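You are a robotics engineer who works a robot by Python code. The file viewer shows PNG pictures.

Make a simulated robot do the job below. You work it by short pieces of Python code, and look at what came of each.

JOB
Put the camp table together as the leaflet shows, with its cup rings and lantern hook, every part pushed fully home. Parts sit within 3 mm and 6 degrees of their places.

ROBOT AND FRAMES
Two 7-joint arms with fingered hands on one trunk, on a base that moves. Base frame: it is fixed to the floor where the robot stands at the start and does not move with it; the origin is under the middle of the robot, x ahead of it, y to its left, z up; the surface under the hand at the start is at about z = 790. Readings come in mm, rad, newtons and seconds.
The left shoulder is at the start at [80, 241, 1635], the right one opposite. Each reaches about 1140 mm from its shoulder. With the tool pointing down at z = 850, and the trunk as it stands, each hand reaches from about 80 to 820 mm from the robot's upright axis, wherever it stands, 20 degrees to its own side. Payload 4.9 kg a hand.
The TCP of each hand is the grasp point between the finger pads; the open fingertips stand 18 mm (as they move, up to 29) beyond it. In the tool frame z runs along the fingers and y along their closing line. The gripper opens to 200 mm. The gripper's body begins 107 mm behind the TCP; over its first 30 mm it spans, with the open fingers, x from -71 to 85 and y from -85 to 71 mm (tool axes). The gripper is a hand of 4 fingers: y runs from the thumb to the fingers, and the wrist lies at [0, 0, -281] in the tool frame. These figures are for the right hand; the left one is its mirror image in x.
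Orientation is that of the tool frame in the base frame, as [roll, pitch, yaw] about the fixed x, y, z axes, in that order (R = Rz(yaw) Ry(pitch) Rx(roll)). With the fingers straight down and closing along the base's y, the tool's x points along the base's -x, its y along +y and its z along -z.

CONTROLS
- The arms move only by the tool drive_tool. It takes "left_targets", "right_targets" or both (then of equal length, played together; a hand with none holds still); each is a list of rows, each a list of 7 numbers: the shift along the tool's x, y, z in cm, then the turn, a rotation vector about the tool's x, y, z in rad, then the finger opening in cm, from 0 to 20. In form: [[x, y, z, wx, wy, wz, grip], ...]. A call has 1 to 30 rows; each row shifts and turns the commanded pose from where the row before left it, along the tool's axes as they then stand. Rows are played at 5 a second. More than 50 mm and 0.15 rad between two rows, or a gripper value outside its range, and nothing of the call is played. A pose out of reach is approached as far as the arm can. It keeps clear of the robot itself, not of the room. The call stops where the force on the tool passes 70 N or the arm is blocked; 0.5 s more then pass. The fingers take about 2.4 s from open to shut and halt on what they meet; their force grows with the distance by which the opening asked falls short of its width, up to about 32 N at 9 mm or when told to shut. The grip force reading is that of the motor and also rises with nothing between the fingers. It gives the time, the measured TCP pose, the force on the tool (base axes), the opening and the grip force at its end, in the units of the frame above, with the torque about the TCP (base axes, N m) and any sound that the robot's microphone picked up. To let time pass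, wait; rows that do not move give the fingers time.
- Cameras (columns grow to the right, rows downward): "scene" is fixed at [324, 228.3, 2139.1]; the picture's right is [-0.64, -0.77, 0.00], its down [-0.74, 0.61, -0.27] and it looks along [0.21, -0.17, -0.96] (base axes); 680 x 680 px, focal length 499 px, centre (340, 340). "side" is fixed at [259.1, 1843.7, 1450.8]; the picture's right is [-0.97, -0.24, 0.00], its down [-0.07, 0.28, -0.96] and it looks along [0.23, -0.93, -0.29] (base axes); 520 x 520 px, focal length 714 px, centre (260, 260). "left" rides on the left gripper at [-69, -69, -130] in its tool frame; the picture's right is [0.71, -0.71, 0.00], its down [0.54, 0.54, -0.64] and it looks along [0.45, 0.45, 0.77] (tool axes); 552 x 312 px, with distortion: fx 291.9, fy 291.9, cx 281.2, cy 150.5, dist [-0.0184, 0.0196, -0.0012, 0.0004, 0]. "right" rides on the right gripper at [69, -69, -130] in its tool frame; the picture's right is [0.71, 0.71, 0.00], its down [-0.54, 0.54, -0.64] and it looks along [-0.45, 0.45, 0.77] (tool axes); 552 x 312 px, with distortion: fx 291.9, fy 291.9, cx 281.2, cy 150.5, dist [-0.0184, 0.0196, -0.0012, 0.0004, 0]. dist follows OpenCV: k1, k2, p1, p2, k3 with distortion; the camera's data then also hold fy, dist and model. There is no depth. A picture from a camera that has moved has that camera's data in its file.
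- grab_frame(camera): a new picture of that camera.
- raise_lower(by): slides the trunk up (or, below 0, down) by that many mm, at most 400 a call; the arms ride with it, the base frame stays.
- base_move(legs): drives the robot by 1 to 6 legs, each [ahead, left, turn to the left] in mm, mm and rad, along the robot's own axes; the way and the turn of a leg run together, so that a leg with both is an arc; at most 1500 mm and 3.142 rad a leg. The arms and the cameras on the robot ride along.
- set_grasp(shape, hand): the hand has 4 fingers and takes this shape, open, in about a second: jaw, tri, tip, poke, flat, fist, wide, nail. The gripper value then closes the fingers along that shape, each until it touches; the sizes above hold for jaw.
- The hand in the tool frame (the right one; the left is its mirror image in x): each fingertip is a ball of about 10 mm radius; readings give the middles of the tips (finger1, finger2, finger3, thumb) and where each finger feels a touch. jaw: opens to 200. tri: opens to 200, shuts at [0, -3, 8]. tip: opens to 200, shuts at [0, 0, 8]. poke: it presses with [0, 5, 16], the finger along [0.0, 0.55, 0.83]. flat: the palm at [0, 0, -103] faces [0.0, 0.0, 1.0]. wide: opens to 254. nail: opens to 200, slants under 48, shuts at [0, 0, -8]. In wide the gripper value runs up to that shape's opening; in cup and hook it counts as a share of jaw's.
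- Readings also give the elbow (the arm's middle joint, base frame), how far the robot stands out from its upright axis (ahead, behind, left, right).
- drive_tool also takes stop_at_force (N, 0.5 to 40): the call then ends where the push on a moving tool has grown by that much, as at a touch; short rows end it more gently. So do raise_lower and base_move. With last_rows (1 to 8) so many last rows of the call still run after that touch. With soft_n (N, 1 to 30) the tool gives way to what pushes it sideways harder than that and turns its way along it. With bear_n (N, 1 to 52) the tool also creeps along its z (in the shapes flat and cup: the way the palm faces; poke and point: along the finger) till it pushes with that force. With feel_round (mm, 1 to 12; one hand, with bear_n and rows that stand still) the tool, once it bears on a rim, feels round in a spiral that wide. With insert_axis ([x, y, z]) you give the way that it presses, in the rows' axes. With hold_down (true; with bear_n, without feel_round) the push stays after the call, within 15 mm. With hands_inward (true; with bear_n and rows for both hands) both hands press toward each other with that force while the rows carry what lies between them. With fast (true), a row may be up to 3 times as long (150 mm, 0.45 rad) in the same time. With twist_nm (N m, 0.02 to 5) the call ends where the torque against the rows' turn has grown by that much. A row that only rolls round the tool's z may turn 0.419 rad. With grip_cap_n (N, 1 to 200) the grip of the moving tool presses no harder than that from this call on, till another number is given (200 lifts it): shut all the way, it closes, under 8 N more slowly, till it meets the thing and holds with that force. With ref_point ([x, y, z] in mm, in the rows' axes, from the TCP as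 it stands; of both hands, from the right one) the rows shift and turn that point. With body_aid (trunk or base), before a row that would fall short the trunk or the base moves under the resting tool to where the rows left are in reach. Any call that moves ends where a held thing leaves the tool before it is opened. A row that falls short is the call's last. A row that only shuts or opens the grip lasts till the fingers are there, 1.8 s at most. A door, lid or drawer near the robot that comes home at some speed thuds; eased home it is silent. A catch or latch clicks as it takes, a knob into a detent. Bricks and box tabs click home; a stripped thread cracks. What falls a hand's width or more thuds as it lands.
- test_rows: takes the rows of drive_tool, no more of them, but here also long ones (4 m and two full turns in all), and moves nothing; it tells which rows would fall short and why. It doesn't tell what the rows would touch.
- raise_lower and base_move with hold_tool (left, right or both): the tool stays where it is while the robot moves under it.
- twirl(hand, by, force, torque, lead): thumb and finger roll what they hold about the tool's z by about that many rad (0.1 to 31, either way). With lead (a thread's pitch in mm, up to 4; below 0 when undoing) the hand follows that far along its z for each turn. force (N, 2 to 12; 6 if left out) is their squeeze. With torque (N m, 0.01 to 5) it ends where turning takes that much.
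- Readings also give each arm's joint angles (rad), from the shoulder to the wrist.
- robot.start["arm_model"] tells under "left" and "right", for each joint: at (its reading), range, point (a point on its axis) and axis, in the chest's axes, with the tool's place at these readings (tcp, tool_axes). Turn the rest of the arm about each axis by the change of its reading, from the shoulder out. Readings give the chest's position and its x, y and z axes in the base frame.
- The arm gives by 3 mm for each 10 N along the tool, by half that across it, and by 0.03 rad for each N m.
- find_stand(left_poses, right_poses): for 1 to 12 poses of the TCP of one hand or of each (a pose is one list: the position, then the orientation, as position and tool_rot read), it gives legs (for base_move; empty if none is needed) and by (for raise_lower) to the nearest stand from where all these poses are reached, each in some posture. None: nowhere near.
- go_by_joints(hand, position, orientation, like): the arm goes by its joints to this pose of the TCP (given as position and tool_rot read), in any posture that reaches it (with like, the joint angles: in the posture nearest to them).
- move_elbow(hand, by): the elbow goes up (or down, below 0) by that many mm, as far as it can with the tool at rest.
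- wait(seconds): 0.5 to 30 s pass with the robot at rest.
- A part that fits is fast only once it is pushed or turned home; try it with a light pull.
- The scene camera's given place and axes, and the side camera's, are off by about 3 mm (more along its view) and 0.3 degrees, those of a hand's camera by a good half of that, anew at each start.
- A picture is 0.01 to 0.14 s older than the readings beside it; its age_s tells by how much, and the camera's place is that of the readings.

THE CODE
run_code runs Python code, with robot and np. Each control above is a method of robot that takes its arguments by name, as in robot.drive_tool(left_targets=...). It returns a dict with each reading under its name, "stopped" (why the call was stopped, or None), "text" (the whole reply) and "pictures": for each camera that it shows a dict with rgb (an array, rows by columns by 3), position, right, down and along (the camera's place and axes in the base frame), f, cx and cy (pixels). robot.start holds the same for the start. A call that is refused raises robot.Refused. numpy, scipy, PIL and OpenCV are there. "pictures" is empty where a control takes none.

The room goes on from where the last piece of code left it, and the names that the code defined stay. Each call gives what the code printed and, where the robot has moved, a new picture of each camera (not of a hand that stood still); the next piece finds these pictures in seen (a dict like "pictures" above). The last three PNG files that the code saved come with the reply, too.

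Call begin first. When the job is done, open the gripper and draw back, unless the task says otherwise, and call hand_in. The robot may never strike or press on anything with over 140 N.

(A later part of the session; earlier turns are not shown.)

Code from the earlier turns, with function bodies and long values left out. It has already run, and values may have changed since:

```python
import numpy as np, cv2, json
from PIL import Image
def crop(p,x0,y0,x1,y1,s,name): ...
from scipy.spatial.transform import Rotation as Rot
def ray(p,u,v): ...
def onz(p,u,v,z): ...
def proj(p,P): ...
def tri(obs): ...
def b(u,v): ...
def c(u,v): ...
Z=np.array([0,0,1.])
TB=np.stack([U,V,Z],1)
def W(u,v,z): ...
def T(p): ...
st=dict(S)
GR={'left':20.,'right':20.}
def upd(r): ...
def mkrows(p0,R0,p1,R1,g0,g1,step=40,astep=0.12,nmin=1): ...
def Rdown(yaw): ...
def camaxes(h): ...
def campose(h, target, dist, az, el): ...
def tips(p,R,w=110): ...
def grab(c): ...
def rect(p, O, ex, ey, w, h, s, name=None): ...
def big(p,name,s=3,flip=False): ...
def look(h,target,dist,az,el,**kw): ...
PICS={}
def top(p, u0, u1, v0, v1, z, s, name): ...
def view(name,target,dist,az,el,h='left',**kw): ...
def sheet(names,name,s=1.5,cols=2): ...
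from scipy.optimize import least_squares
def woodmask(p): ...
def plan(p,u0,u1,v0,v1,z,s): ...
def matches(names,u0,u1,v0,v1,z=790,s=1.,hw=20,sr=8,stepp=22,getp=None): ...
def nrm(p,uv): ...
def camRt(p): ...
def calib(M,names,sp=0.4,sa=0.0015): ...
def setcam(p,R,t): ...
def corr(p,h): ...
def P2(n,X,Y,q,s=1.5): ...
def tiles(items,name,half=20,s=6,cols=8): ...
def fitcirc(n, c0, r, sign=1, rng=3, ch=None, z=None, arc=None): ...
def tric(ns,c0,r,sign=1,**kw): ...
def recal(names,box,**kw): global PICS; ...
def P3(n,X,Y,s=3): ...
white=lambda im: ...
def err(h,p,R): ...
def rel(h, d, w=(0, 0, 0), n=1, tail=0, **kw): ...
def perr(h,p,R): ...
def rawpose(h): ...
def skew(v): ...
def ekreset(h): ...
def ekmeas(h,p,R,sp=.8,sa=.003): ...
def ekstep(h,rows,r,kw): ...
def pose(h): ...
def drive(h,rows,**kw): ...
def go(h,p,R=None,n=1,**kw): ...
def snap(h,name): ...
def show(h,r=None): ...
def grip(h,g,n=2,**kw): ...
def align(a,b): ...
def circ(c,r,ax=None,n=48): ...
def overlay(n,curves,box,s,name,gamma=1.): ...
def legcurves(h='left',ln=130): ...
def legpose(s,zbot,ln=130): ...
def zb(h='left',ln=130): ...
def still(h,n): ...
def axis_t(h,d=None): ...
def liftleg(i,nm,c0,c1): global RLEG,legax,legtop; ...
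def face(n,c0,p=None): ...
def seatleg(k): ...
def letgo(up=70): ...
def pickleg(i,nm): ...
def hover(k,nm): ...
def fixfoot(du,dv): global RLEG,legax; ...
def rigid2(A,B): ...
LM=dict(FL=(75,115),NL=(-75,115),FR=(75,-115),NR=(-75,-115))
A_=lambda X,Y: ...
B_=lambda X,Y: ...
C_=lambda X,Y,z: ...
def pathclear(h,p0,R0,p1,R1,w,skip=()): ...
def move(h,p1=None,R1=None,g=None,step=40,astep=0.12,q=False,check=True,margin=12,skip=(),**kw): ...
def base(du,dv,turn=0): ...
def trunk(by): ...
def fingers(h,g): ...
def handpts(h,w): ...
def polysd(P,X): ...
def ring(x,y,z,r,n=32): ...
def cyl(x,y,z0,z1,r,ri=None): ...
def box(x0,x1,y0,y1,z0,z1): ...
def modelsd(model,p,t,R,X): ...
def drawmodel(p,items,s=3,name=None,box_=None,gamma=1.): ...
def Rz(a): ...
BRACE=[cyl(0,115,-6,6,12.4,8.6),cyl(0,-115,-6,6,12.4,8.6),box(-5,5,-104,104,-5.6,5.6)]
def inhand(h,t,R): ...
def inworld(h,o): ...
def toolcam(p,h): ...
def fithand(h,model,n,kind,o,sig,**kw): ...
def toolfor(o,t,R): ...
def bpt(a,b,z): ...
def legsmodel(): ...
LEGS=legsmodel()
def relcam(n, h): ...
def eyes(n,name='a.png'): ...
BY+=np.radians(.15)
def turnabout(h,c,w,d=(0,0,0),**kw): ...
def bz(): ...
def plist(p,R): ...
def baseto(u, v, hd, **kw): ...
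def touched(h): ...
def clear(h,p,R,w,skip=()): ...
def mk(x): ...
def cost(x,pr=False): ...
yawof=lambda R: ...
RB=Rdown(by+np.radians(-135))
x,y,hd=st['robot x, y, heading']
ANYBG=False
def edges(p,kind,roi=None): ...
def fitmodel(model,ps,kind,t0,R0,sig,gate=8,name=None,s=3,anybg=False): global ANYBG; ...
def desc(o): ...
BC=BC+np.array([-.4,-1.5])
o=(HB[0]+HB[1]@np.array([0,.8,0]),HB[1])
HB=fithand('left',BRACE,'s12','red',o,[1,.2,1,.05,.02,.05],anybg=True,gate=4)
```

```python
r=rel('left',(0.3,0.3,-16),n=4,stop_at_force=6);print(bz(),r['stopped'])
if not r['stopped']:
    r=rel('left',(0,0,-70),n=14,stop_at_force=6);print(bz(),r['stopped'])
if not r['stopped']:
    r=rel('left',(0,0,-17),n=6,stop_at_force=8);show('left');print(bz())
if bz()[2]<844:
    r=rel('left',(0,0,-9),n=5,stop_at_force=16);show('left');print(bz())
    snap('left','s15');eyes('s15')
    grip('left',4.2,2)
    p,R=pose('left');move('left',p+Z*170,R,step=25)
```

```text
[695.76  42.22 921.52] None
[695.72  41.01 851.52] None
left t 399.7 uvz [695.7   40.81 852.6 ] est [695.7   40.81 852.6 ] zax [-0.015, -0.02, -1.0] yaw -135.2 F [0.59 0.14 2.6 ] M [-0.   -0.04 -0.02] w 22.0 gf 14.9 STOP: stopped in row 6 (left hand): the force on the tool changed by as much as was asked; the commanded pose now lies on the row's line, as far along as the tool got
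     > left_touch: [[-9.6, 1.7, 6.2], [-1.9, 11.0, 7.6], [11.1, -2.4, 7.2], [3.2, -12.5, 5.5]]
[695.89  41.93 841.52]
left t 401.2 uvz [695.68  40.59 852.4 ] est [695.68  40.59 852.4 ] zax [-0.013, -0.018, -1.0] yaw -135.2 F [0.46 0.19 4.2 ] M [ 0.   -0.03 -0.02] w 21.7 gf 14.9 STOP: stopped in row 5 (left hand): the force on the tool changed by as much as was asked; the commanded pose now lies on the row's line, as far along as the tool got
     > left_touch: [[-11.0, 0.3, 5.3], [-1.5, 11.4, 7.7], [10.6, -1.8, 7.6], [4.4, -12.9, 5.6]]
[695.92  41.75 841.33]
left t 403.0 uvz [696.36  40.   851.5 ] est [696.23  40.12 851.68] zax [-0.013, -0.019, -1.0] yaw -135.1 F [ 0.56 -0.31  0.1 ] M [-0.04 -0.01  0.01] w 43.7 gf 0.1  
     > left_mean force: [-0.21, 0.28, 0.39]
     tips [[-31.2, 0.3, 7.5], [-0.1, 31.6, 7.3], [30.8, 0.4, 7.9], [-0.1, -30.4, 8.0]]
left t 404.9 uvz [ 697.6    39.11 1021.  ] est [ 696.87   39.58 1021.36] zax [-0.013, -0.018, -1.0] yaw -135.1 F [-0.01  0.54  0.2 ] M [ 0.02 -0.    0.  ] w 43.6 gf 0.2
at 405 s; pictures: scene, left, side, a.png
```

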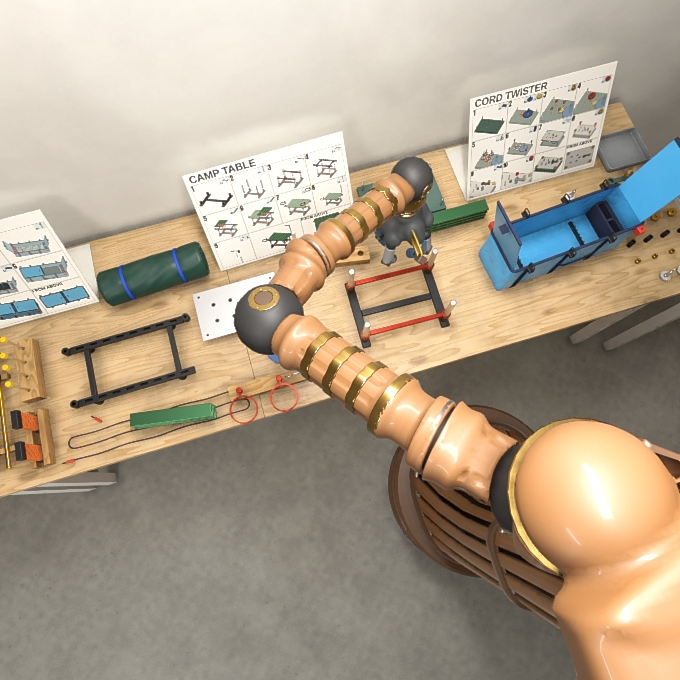

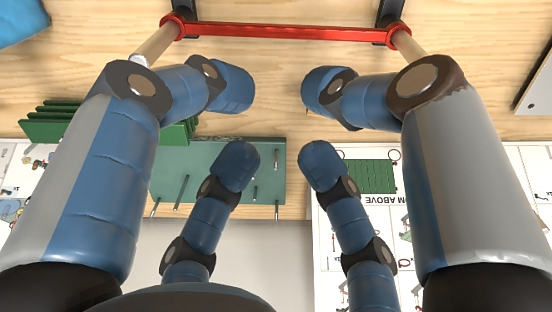

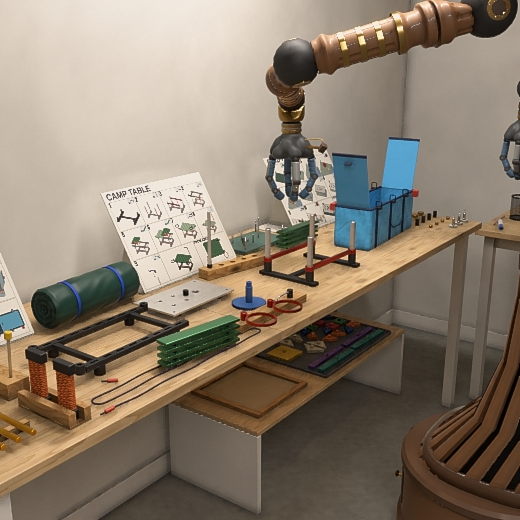

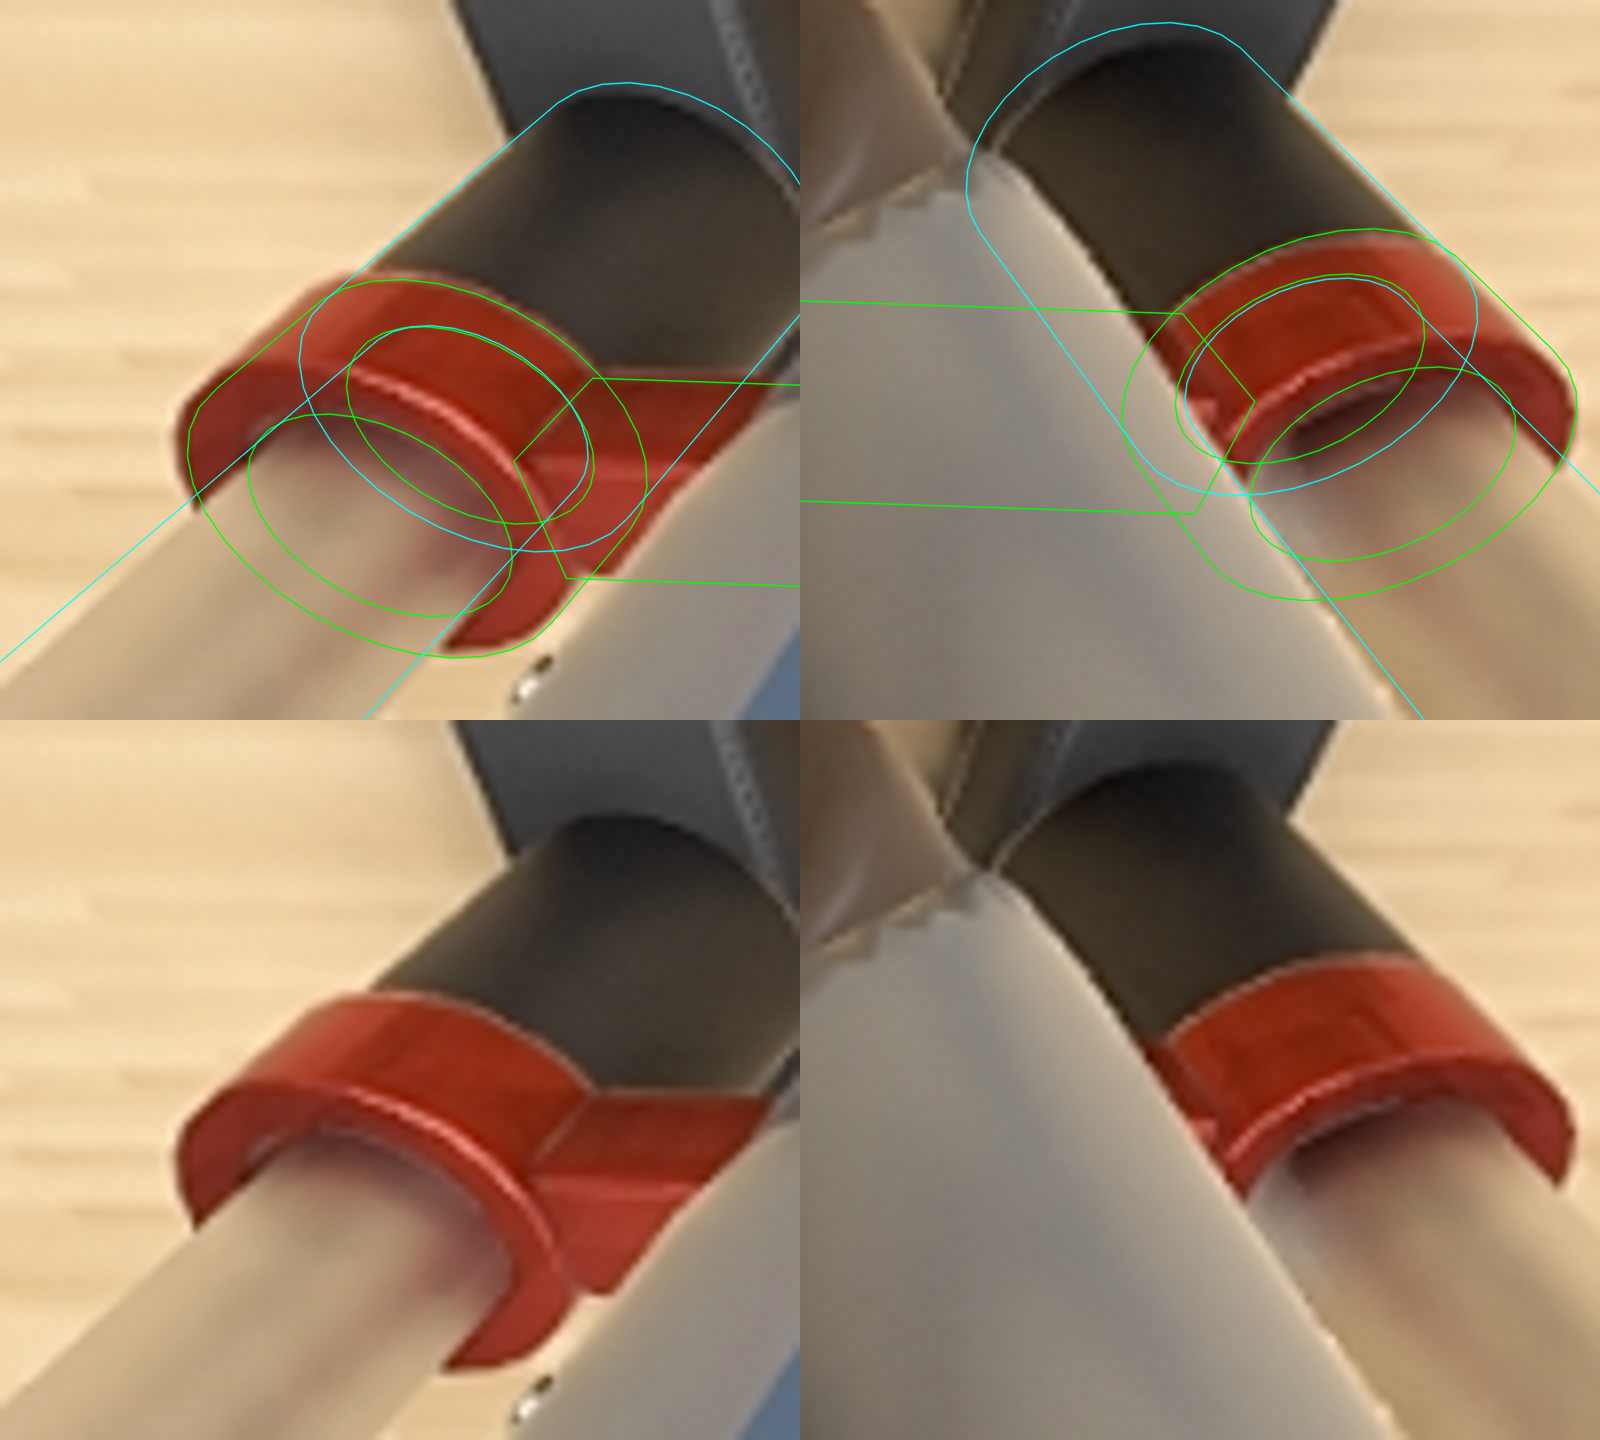

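```python
move('left',W(600,120,1080),Rdown(np.radians(-135)),q=True)
fingers('left',20)
baseto(40,500,0)
view('f1',(690,790,815),330,0,65)
view('f2',(680,790,815),300,0,35)
view('f3',(680,760,815),330,90,60)
view('f4',(680,790,815),340,165,90)
big(PICS['f4'],'a.png');big(PICS['f2'],'b.png');sheet(['f1','f3'],'c.png',s=2.5,cols=1)
```

```text
base uv [ 32.33 508.31] 0.458366236104659 None
at 422 s; pictures: scene, right, left, side, a.png, b.png, c.png
```

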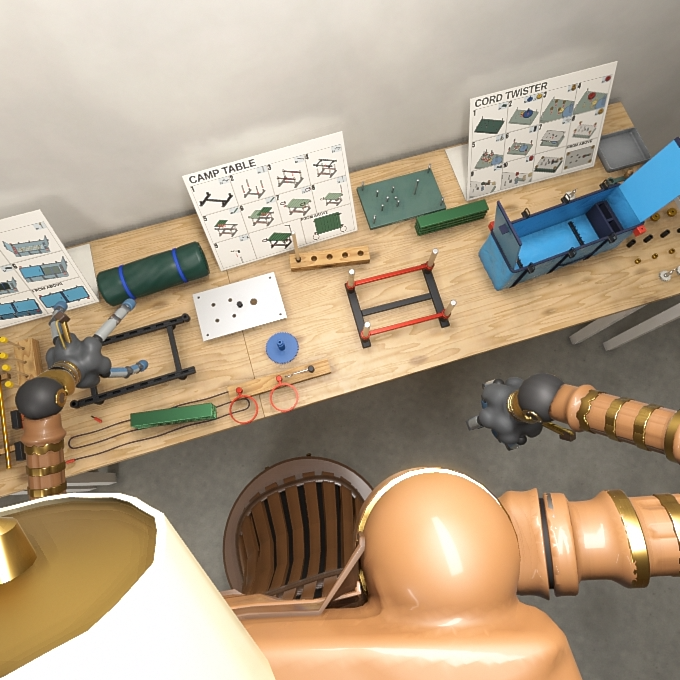

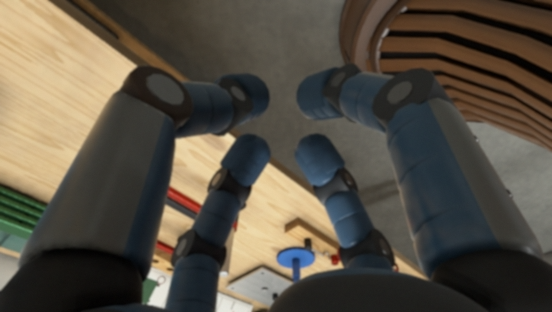

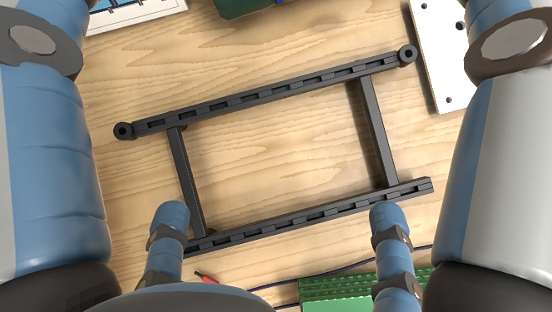

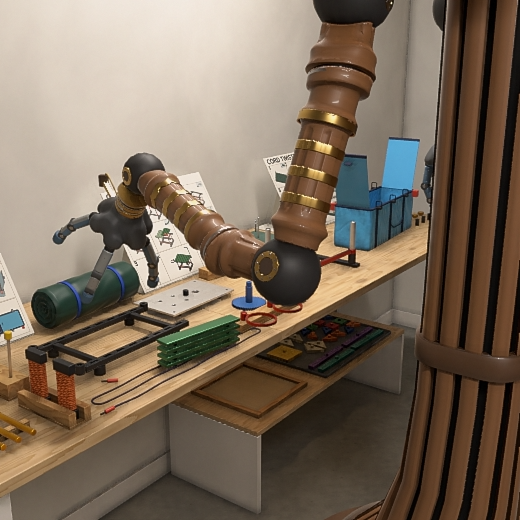

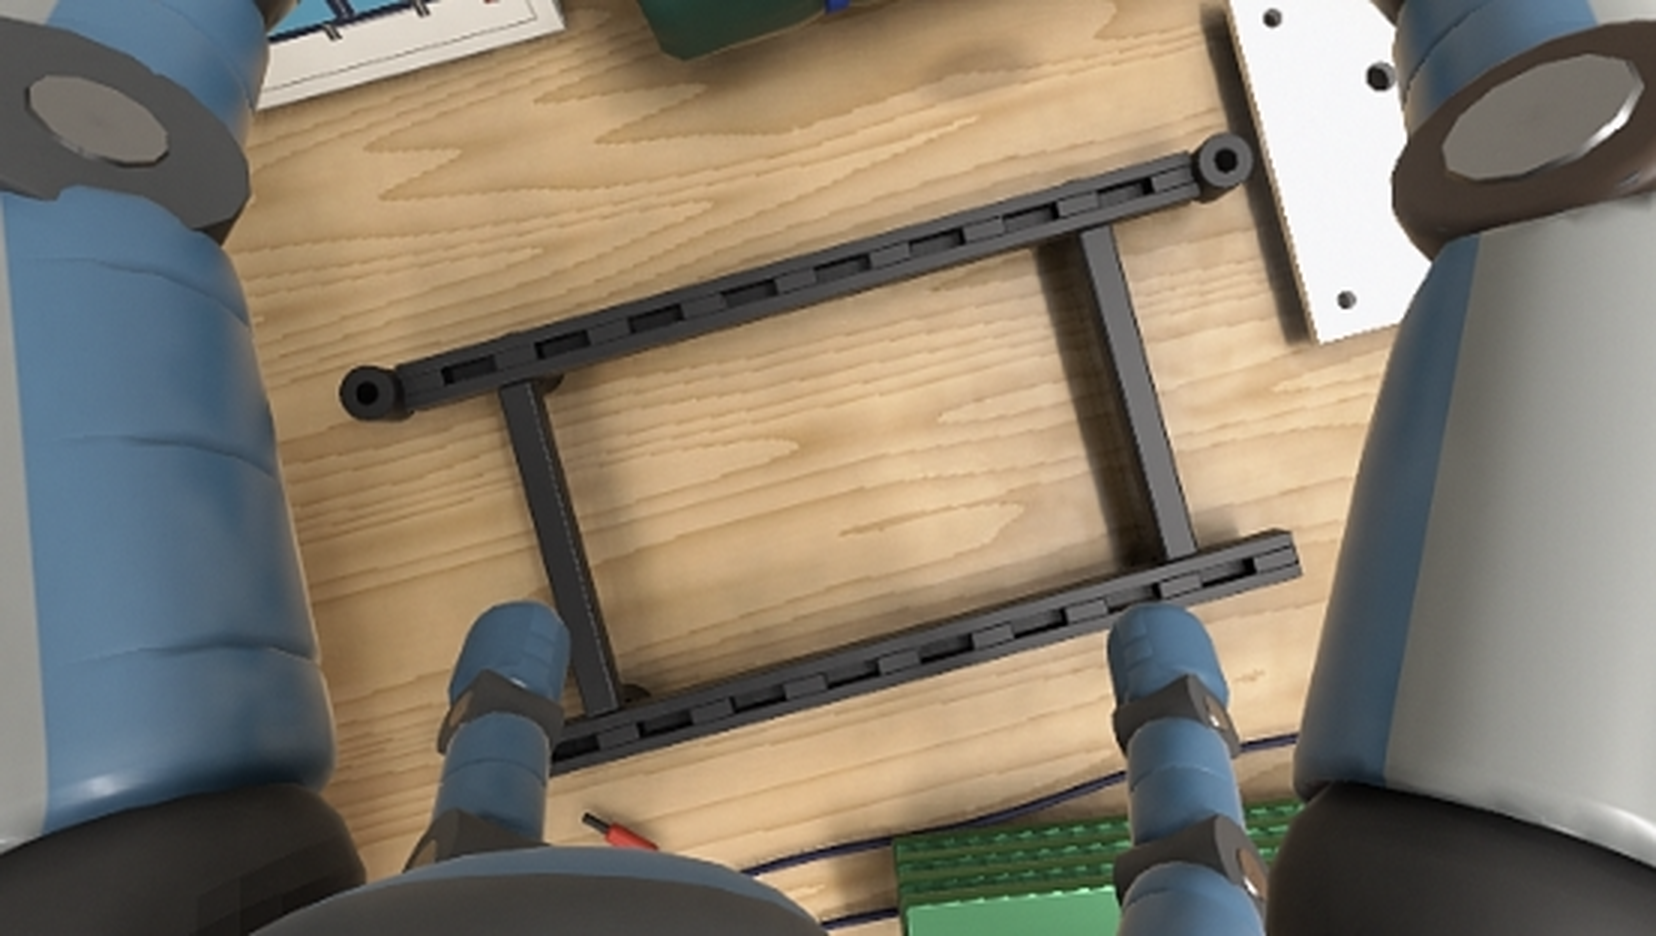

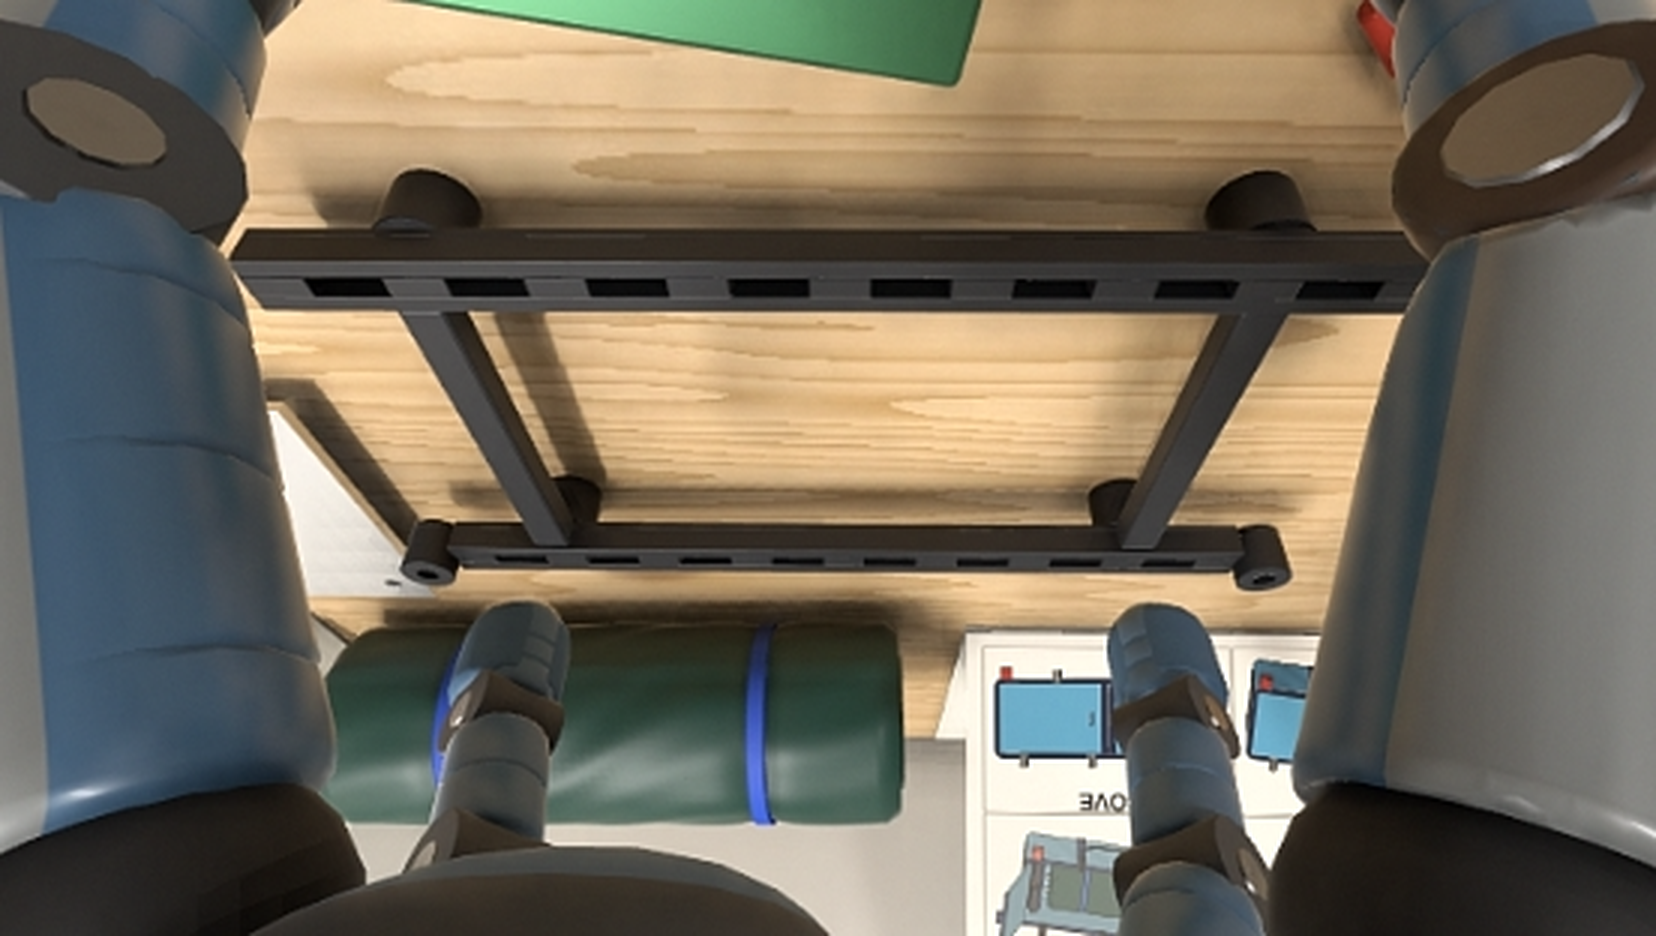

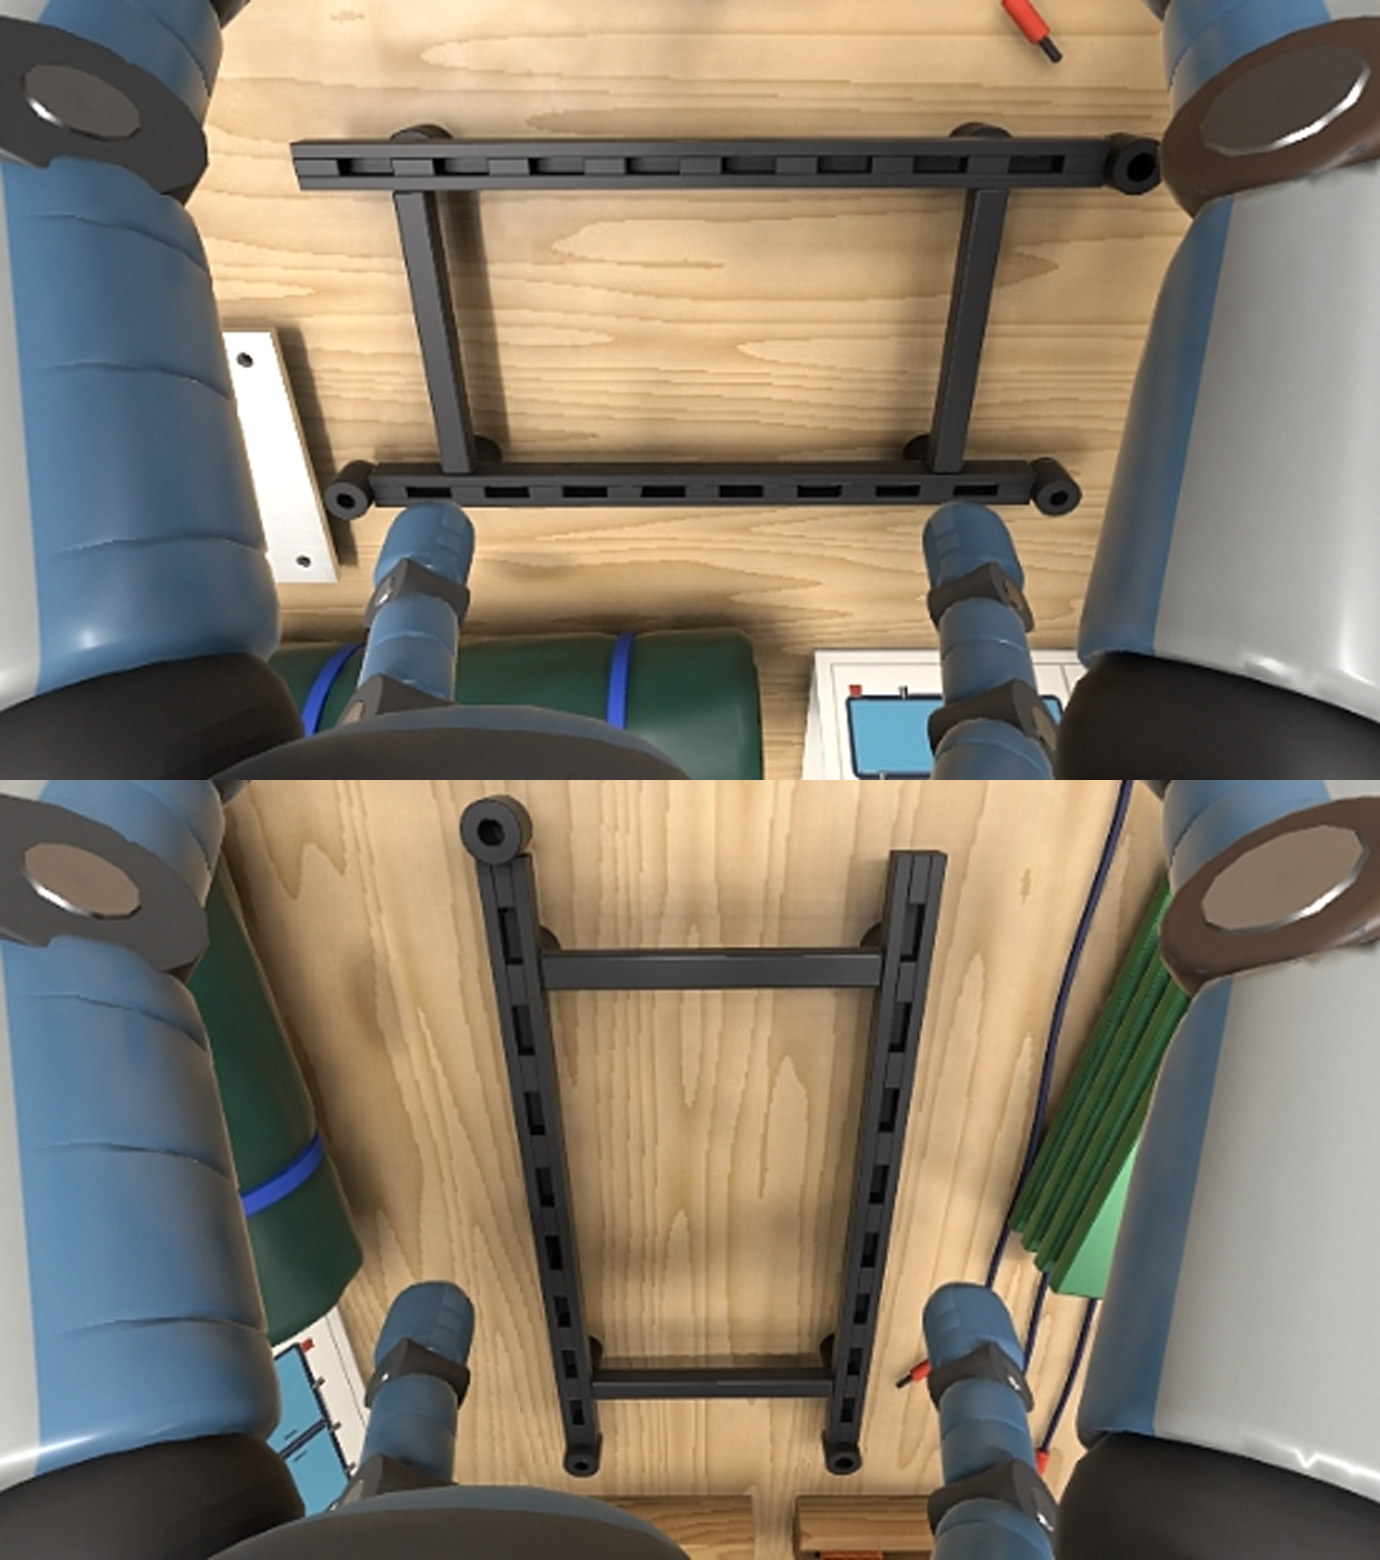

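```python
print('elbow',T(st['left_elbow']))
F1=lambda X,Y:P3('f1',X,Y,2.5);F3=lambda X,Y:P3('f3',X,Y-780,2.5);F2=lambda X,Y:P3('f2',X,Y);F4=lambda X,Y:P3('f4',X,Y)
pts={'sockFR':[F1(346,500),F2(428,573),F3(490,830),F4(1226,160)],'sockFL':[F1(1058,497),F2(1264,579),F3(581,1465),F4(366,394)],'sockNL':[F1(1141,167),F3(843,1463)],
'railNR near top':[F1(290,158),F2(230,263),F3(947,855),F4(1303,574)],'railNR far top':[F1(298,189),F2(263,308),F3(892,855),F4(1294,536)],'railNR near bottom':[F1(293,142),F2(246,229)],
'slotN1 a':[F1(338,157),F2(304,280)],'slotN1 b':[F1(394,173),F2(391,297)],'slotN8 b':[F1(1062,171),F2(1378,299)],'slotN8 a':[F1(1011,155),F2(1301,281)],
'cross R':[F1(393,196),F2(397,311),F3(880,957)]}
for k,o in pts.items():
    X,e=tri(o);print(k,T(X),np.array(e))
im=top(PICS['f4'],575,780,605,975,826,4,None);Image.fromarray((255*(im/255.)**.55).astype(np.uint8)).save('a.png')
im=top(PICS['f1'],575,780,605,975,826,4,None);Image.fromarray((255*(im/255.)**.55).astype(np.uint8)).save('b.png')
```

```text
elbow [ 118.41  923.33 1111.6 ]
sockFR [748.22 622.32 829.31] [0.54 0.39 0.61 0.7 ]
sockFL [746.78 954.9  828.92] [0.83 0.43 0.43 0.11]
sockNL [596.77 956.35 826.83] [0.44 0.44]
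railNR near top [591.29 631.42 823.92] [2.59 1.39 0.43 1.4 ]
railNR far top [606.75 630.99 822.75] [1.01 0.24 3.18 2.34]
railNR near bottom [590.62 627.84 809.51] [2.05 2.05]
slotN1 a [593.22 650.45 825.91] [0.05 0.05]
slotN1 b [599.11 670.54 825.84] [0.11 0.11]
slotN8 b [598.16 927.18 825.08] [0.13 0.13]
slotN8 a [592.55 905.9  824.53] [0.64 0.64]
cross R [608.97 667.2  821.7 ] [0.36 0.62 0.97]
at 422 s; pictures: a.png, b.png
```

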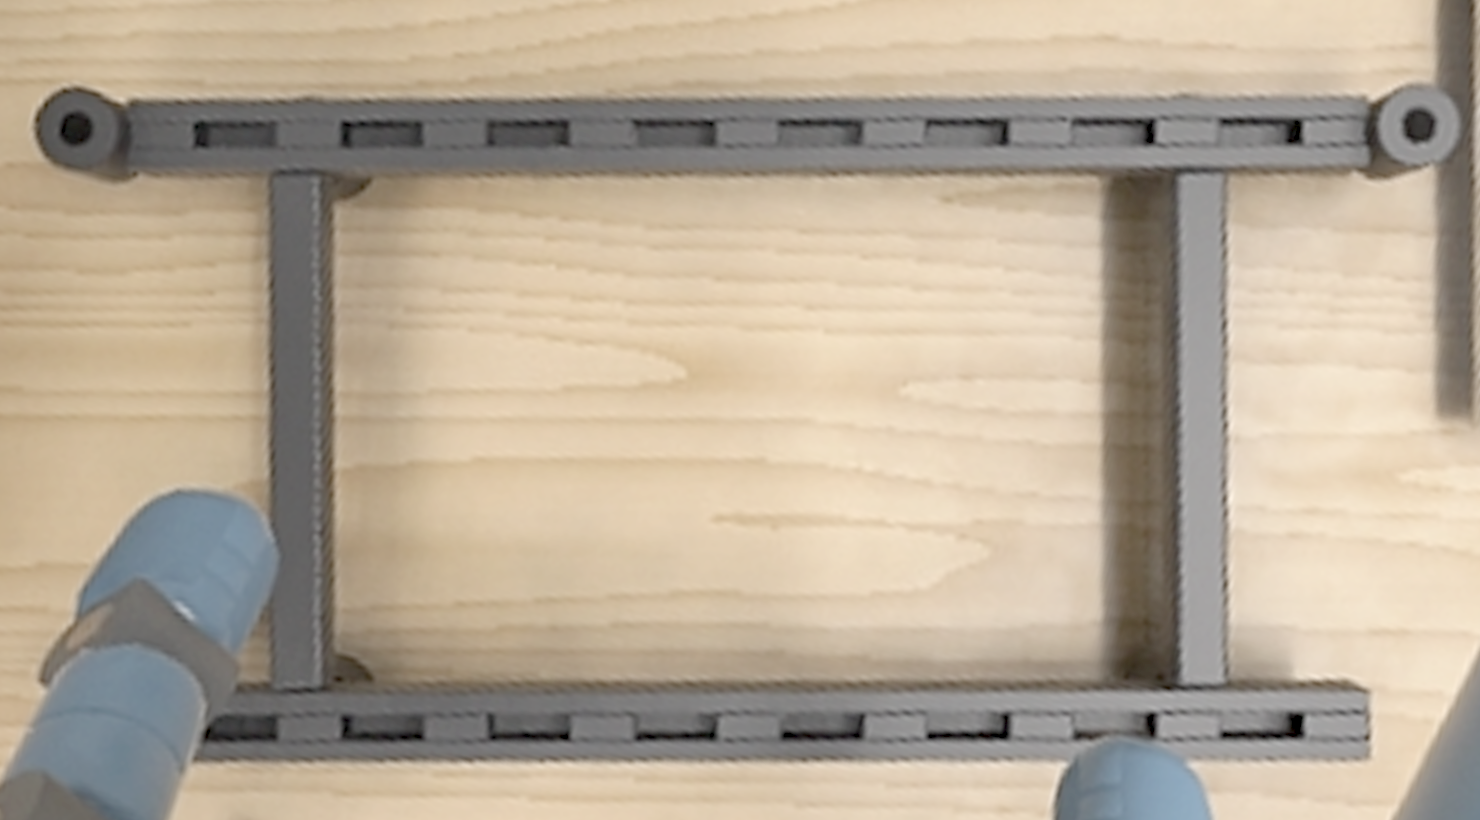

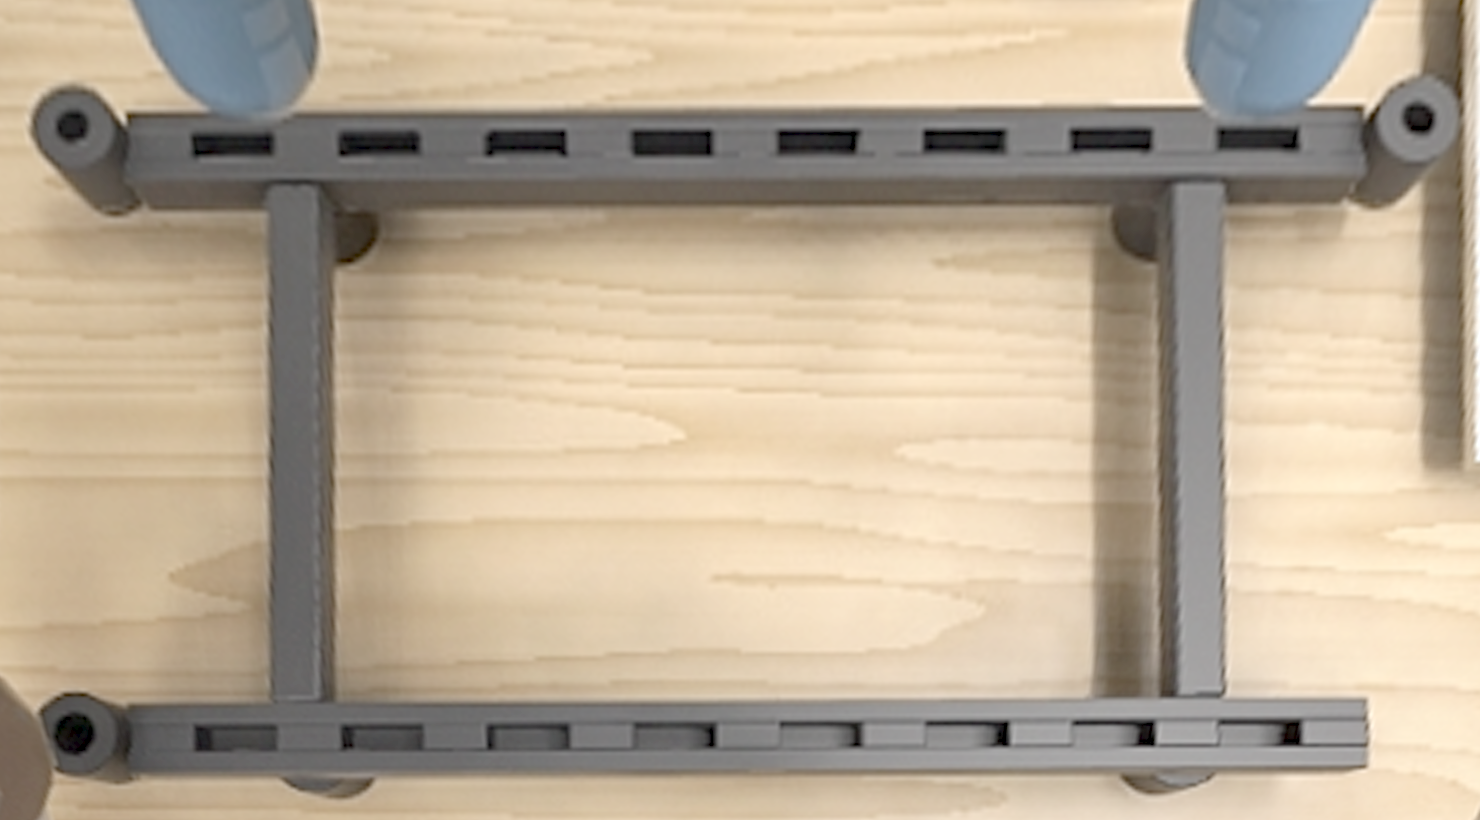

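```python
def framemodel(rw=8.5,rl=156,zt=0,zb=-14,zs=-34,es=166.4):
    # leaflet orientation: rings at x=-75, pole at x=+75,y=-166; z=0 at rail top
    m=[box(x-rw,x+rw,-rl,rl,zb,zt) for x in(-75,75)]+[box(-67,67,y-6,y+6,-12.5,-1.8) for y in(-115,115)]
    m+=[cyl(x,y,zs,zb,12) for x in(-75,75) for y in(-115,115)]+[cyl(x,y,-14,4.5,10) for x,y in((-75,es),(-75,-es),(75,-es))]
    return m
FRAME=framemodel()
for n in('f1','f2','f3','f4'):
    t,R=fitmodel(FRAME,[n],'dark',W(672,788.7,824),Rz(np.pi+.005),[3,3,1,.004,.004,.02],gate=4,name='a.png' if n=='f2' else None);print(T(t),np.degrees(yawof(R)))
tF,RF=fitmodel(FRAME,['f1','f2','f3','f4'],'dark',W(672,788.7,824),Rz(np.pi+.005),[3,3,2,.001,.001,.02],gate=4);print(T(tF),np.degrees(yawof(RF)))
move('left',W(660,790,1040),Rdown(np.radians(20)))
r=upd(robot.set_grasp(shape='wide',hand='left'));print(r['text'])
```

```text
fit n 1224 rms 0.31 d [ 0.28  0.26 -0.09] deg [ 0.09 -0.37 -0.06] sd [0.07 0.15 0.18 0.12 0.12 0.05]
[671.72 788.43 823.91] -179.77742147789823
fit n 1348 rms 0.45 d [-0.68  0.68 -0.83] deg [-0.08 -0.2  -0.  ] sd [0.14 0.12 0.1  0.08 0.05 0.08]
[672.69 788.02 823.17] -179.71392991683626
fit n 1397 rms 0.42 d [-1.28  0.06 -0.66] deg [0.27 0.19 0.  ] sd [0.09 0.09 0.14 0.06 0.18 0.03]
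[673.28 788.64 823.34] -179.71072908868504
fit n 1174 rms 0.24 d [-0.42  0.92  0.87] deg [ 0.19  0.15 -0.19] sd [0.11 0.17 0.23 0.16 0.24 0.04]
[672.43 787.79 824.87] -179.90042494747345
fit n 5050 rms 0.55 d [-0.68  0.28 -0.83] deg [ 0.02 -0.12  0.04] sd [0.04 0.05 0.05 0.03 0.04 0.02]
[672.68 788.42 823.17] -179.66975621449836
left t 423.8 uvz [ 659.76  789.92 1039.1 ] est [ 659.89  789.93 1039.6 ] zax [-0.0, 0.001, -1.0] yaw 20.1 F [ 0.3 -0.2  0. ] M [-0.03 -0.   -0.02] w 199.8 gf 0.0  
time: 424.7
left_position: [913.3, 472.9, 1039.8]
left_tool_rot: [-3.14, -0.004, 3.095]
left_ft_force: [0.4, 0.9, 0.9]
left_torque: [0.0, 0.02, -0.01]
left_gripper_width: 250.9
left_finger_force: 0.1
left_shape: wide
left_fingertips: [[-136.9, 0.7, -8.4], [0.2, 137.8, -9.0], [137.2, -1.1, -9.2], [0.9, -137.6, -12.4]]
left_joint angles: [0.983, 0.723, -1.314, 1.852, 0.763, -1.948, 2.503]
left_elbow: [668.8, 787.3, 1199.5]
right_position: [207.2, -114.3, 1031.5]
right_tool_rot: [3.139, -0.002, 2.757]
right_ft_force: [-0.1, -0.8, -0.3]
right_torque: [0.03, 0.02, 0.0]
right_gripper_width: 30.5
right_finger_force: 0.0
right_shape: jaw
right_fingertips: [[24.5, -0.3, 7.8], [-0.1, 25.2, 6.8], [-24.4, -0.4, 7.8], [-0.1, -24.7, 7.7]]
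right_joint angles: [1.866, 1.915, -2.541, 2.424, 0.972, -0.698, -0.909]
right_elbow: [-41.0, -144.8, 1643.9]
trunk travel left (down, up): [-543.0, 297.0]
robot x, y, heading: [231.7, 458.4, -0.383]
stands out: [773.0, 300.0, 560.0, 739.0]
chest position: [230.5, 455.0, 1525.3]
chest axes: [[0.9264, -0.3766, -0.0022], [0.3766, 0.9264, 0.0011], [0.0017, -0.0019, 1.0]]
at 425 s; pictures: scene, left, side, a.png
```

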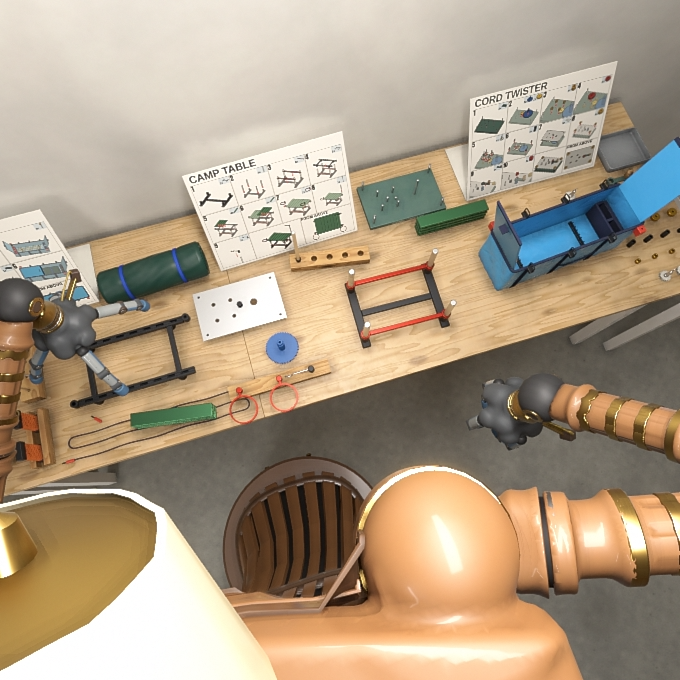

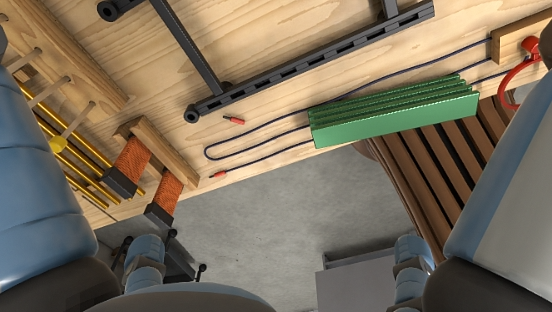

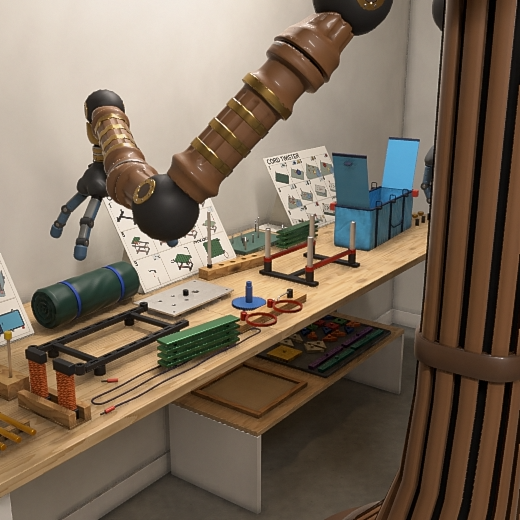

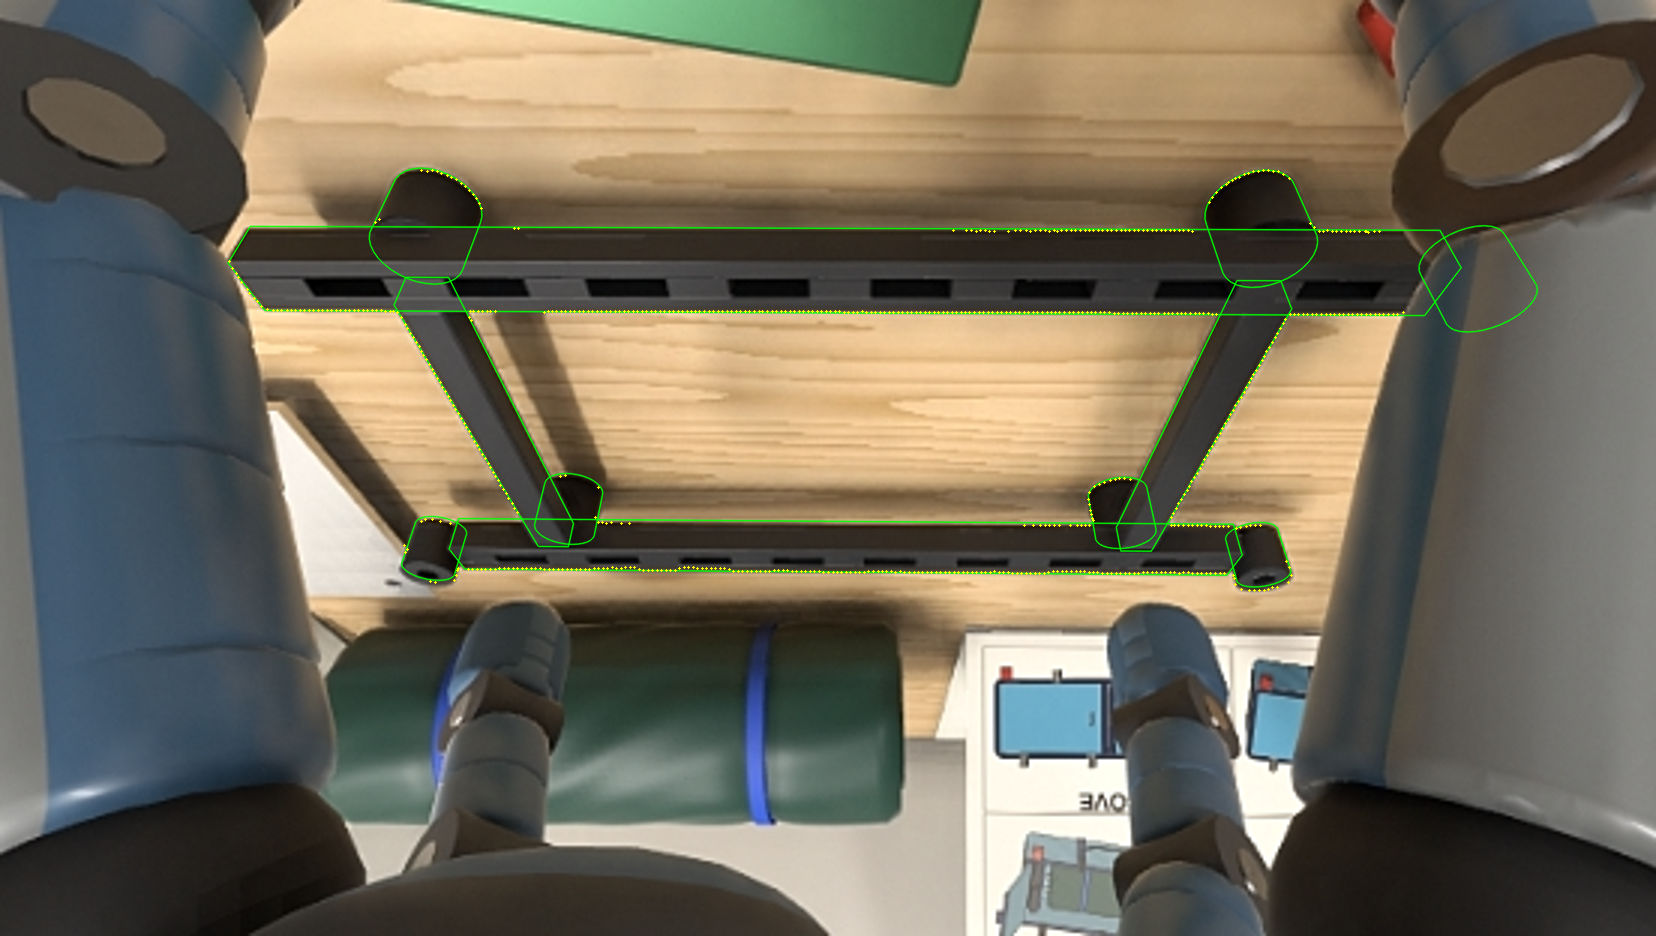

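```python
r=upd(robot.set_grasp(shape='jaw',hand='left'));GR['left']=19.0
fy=yawof(RF)+np.pi;fy=(fy+np.pi)%(2*np.pi)-np.pi;RG=Rdown(fy)
GF=tF+RF@np.array([0,39.,0]);GF[2]=0;print(T(GF),np.degrees(fy))
go('left',GF+Z*950,RG);go('left',GF+Z*875,RG)
snap('left','f5')
tF5,RF5=fitmodel(FRAME,['f5'],'dark',tF,RF,[2,2,.5,.002,.002,.01],gate=6,name='a.png');print(T(tF5),st['left_joint angles'],T(st['left_elbow']))
```

```text
[672.9  749.42   0.  ] 0.3302437855016394
left t 427.9 uvz [671.09 749.35 951.  ] est [672.37 749.36 950.3 ] zax [-0.0, -0.002, -1.0] yaw 0.3 F [0.79 0.44 0.7 ] M [-0.    0.01 -0.03] w 189.4 gf 0.1  
left t 429.1 uvz [672.49 750.91 874.4 ] est [672.82 749.74 874.87] zax [0.0, 0.0, -1.0] yaw 0.3 F [-0.74 -0.31  0.1 ] M [ 0.   -0.03 -0.05] w 189.4 gf 0.1  
fit n 1142 rms 0.23 d [ 1.18  1.65 -0.73] deg [-0.51  0.45 -0.47] sd [0.04 0.09 0.1  0.07 0.09 0.05]
[671.5  786.76 822.44] [0.944, 0.707, -1.56, 1.569, 0.702, -1.574, 2.183] [ 309.37  963.82 1185.6 ]
at 429 s; pictures: scene, left, side, a.png
```

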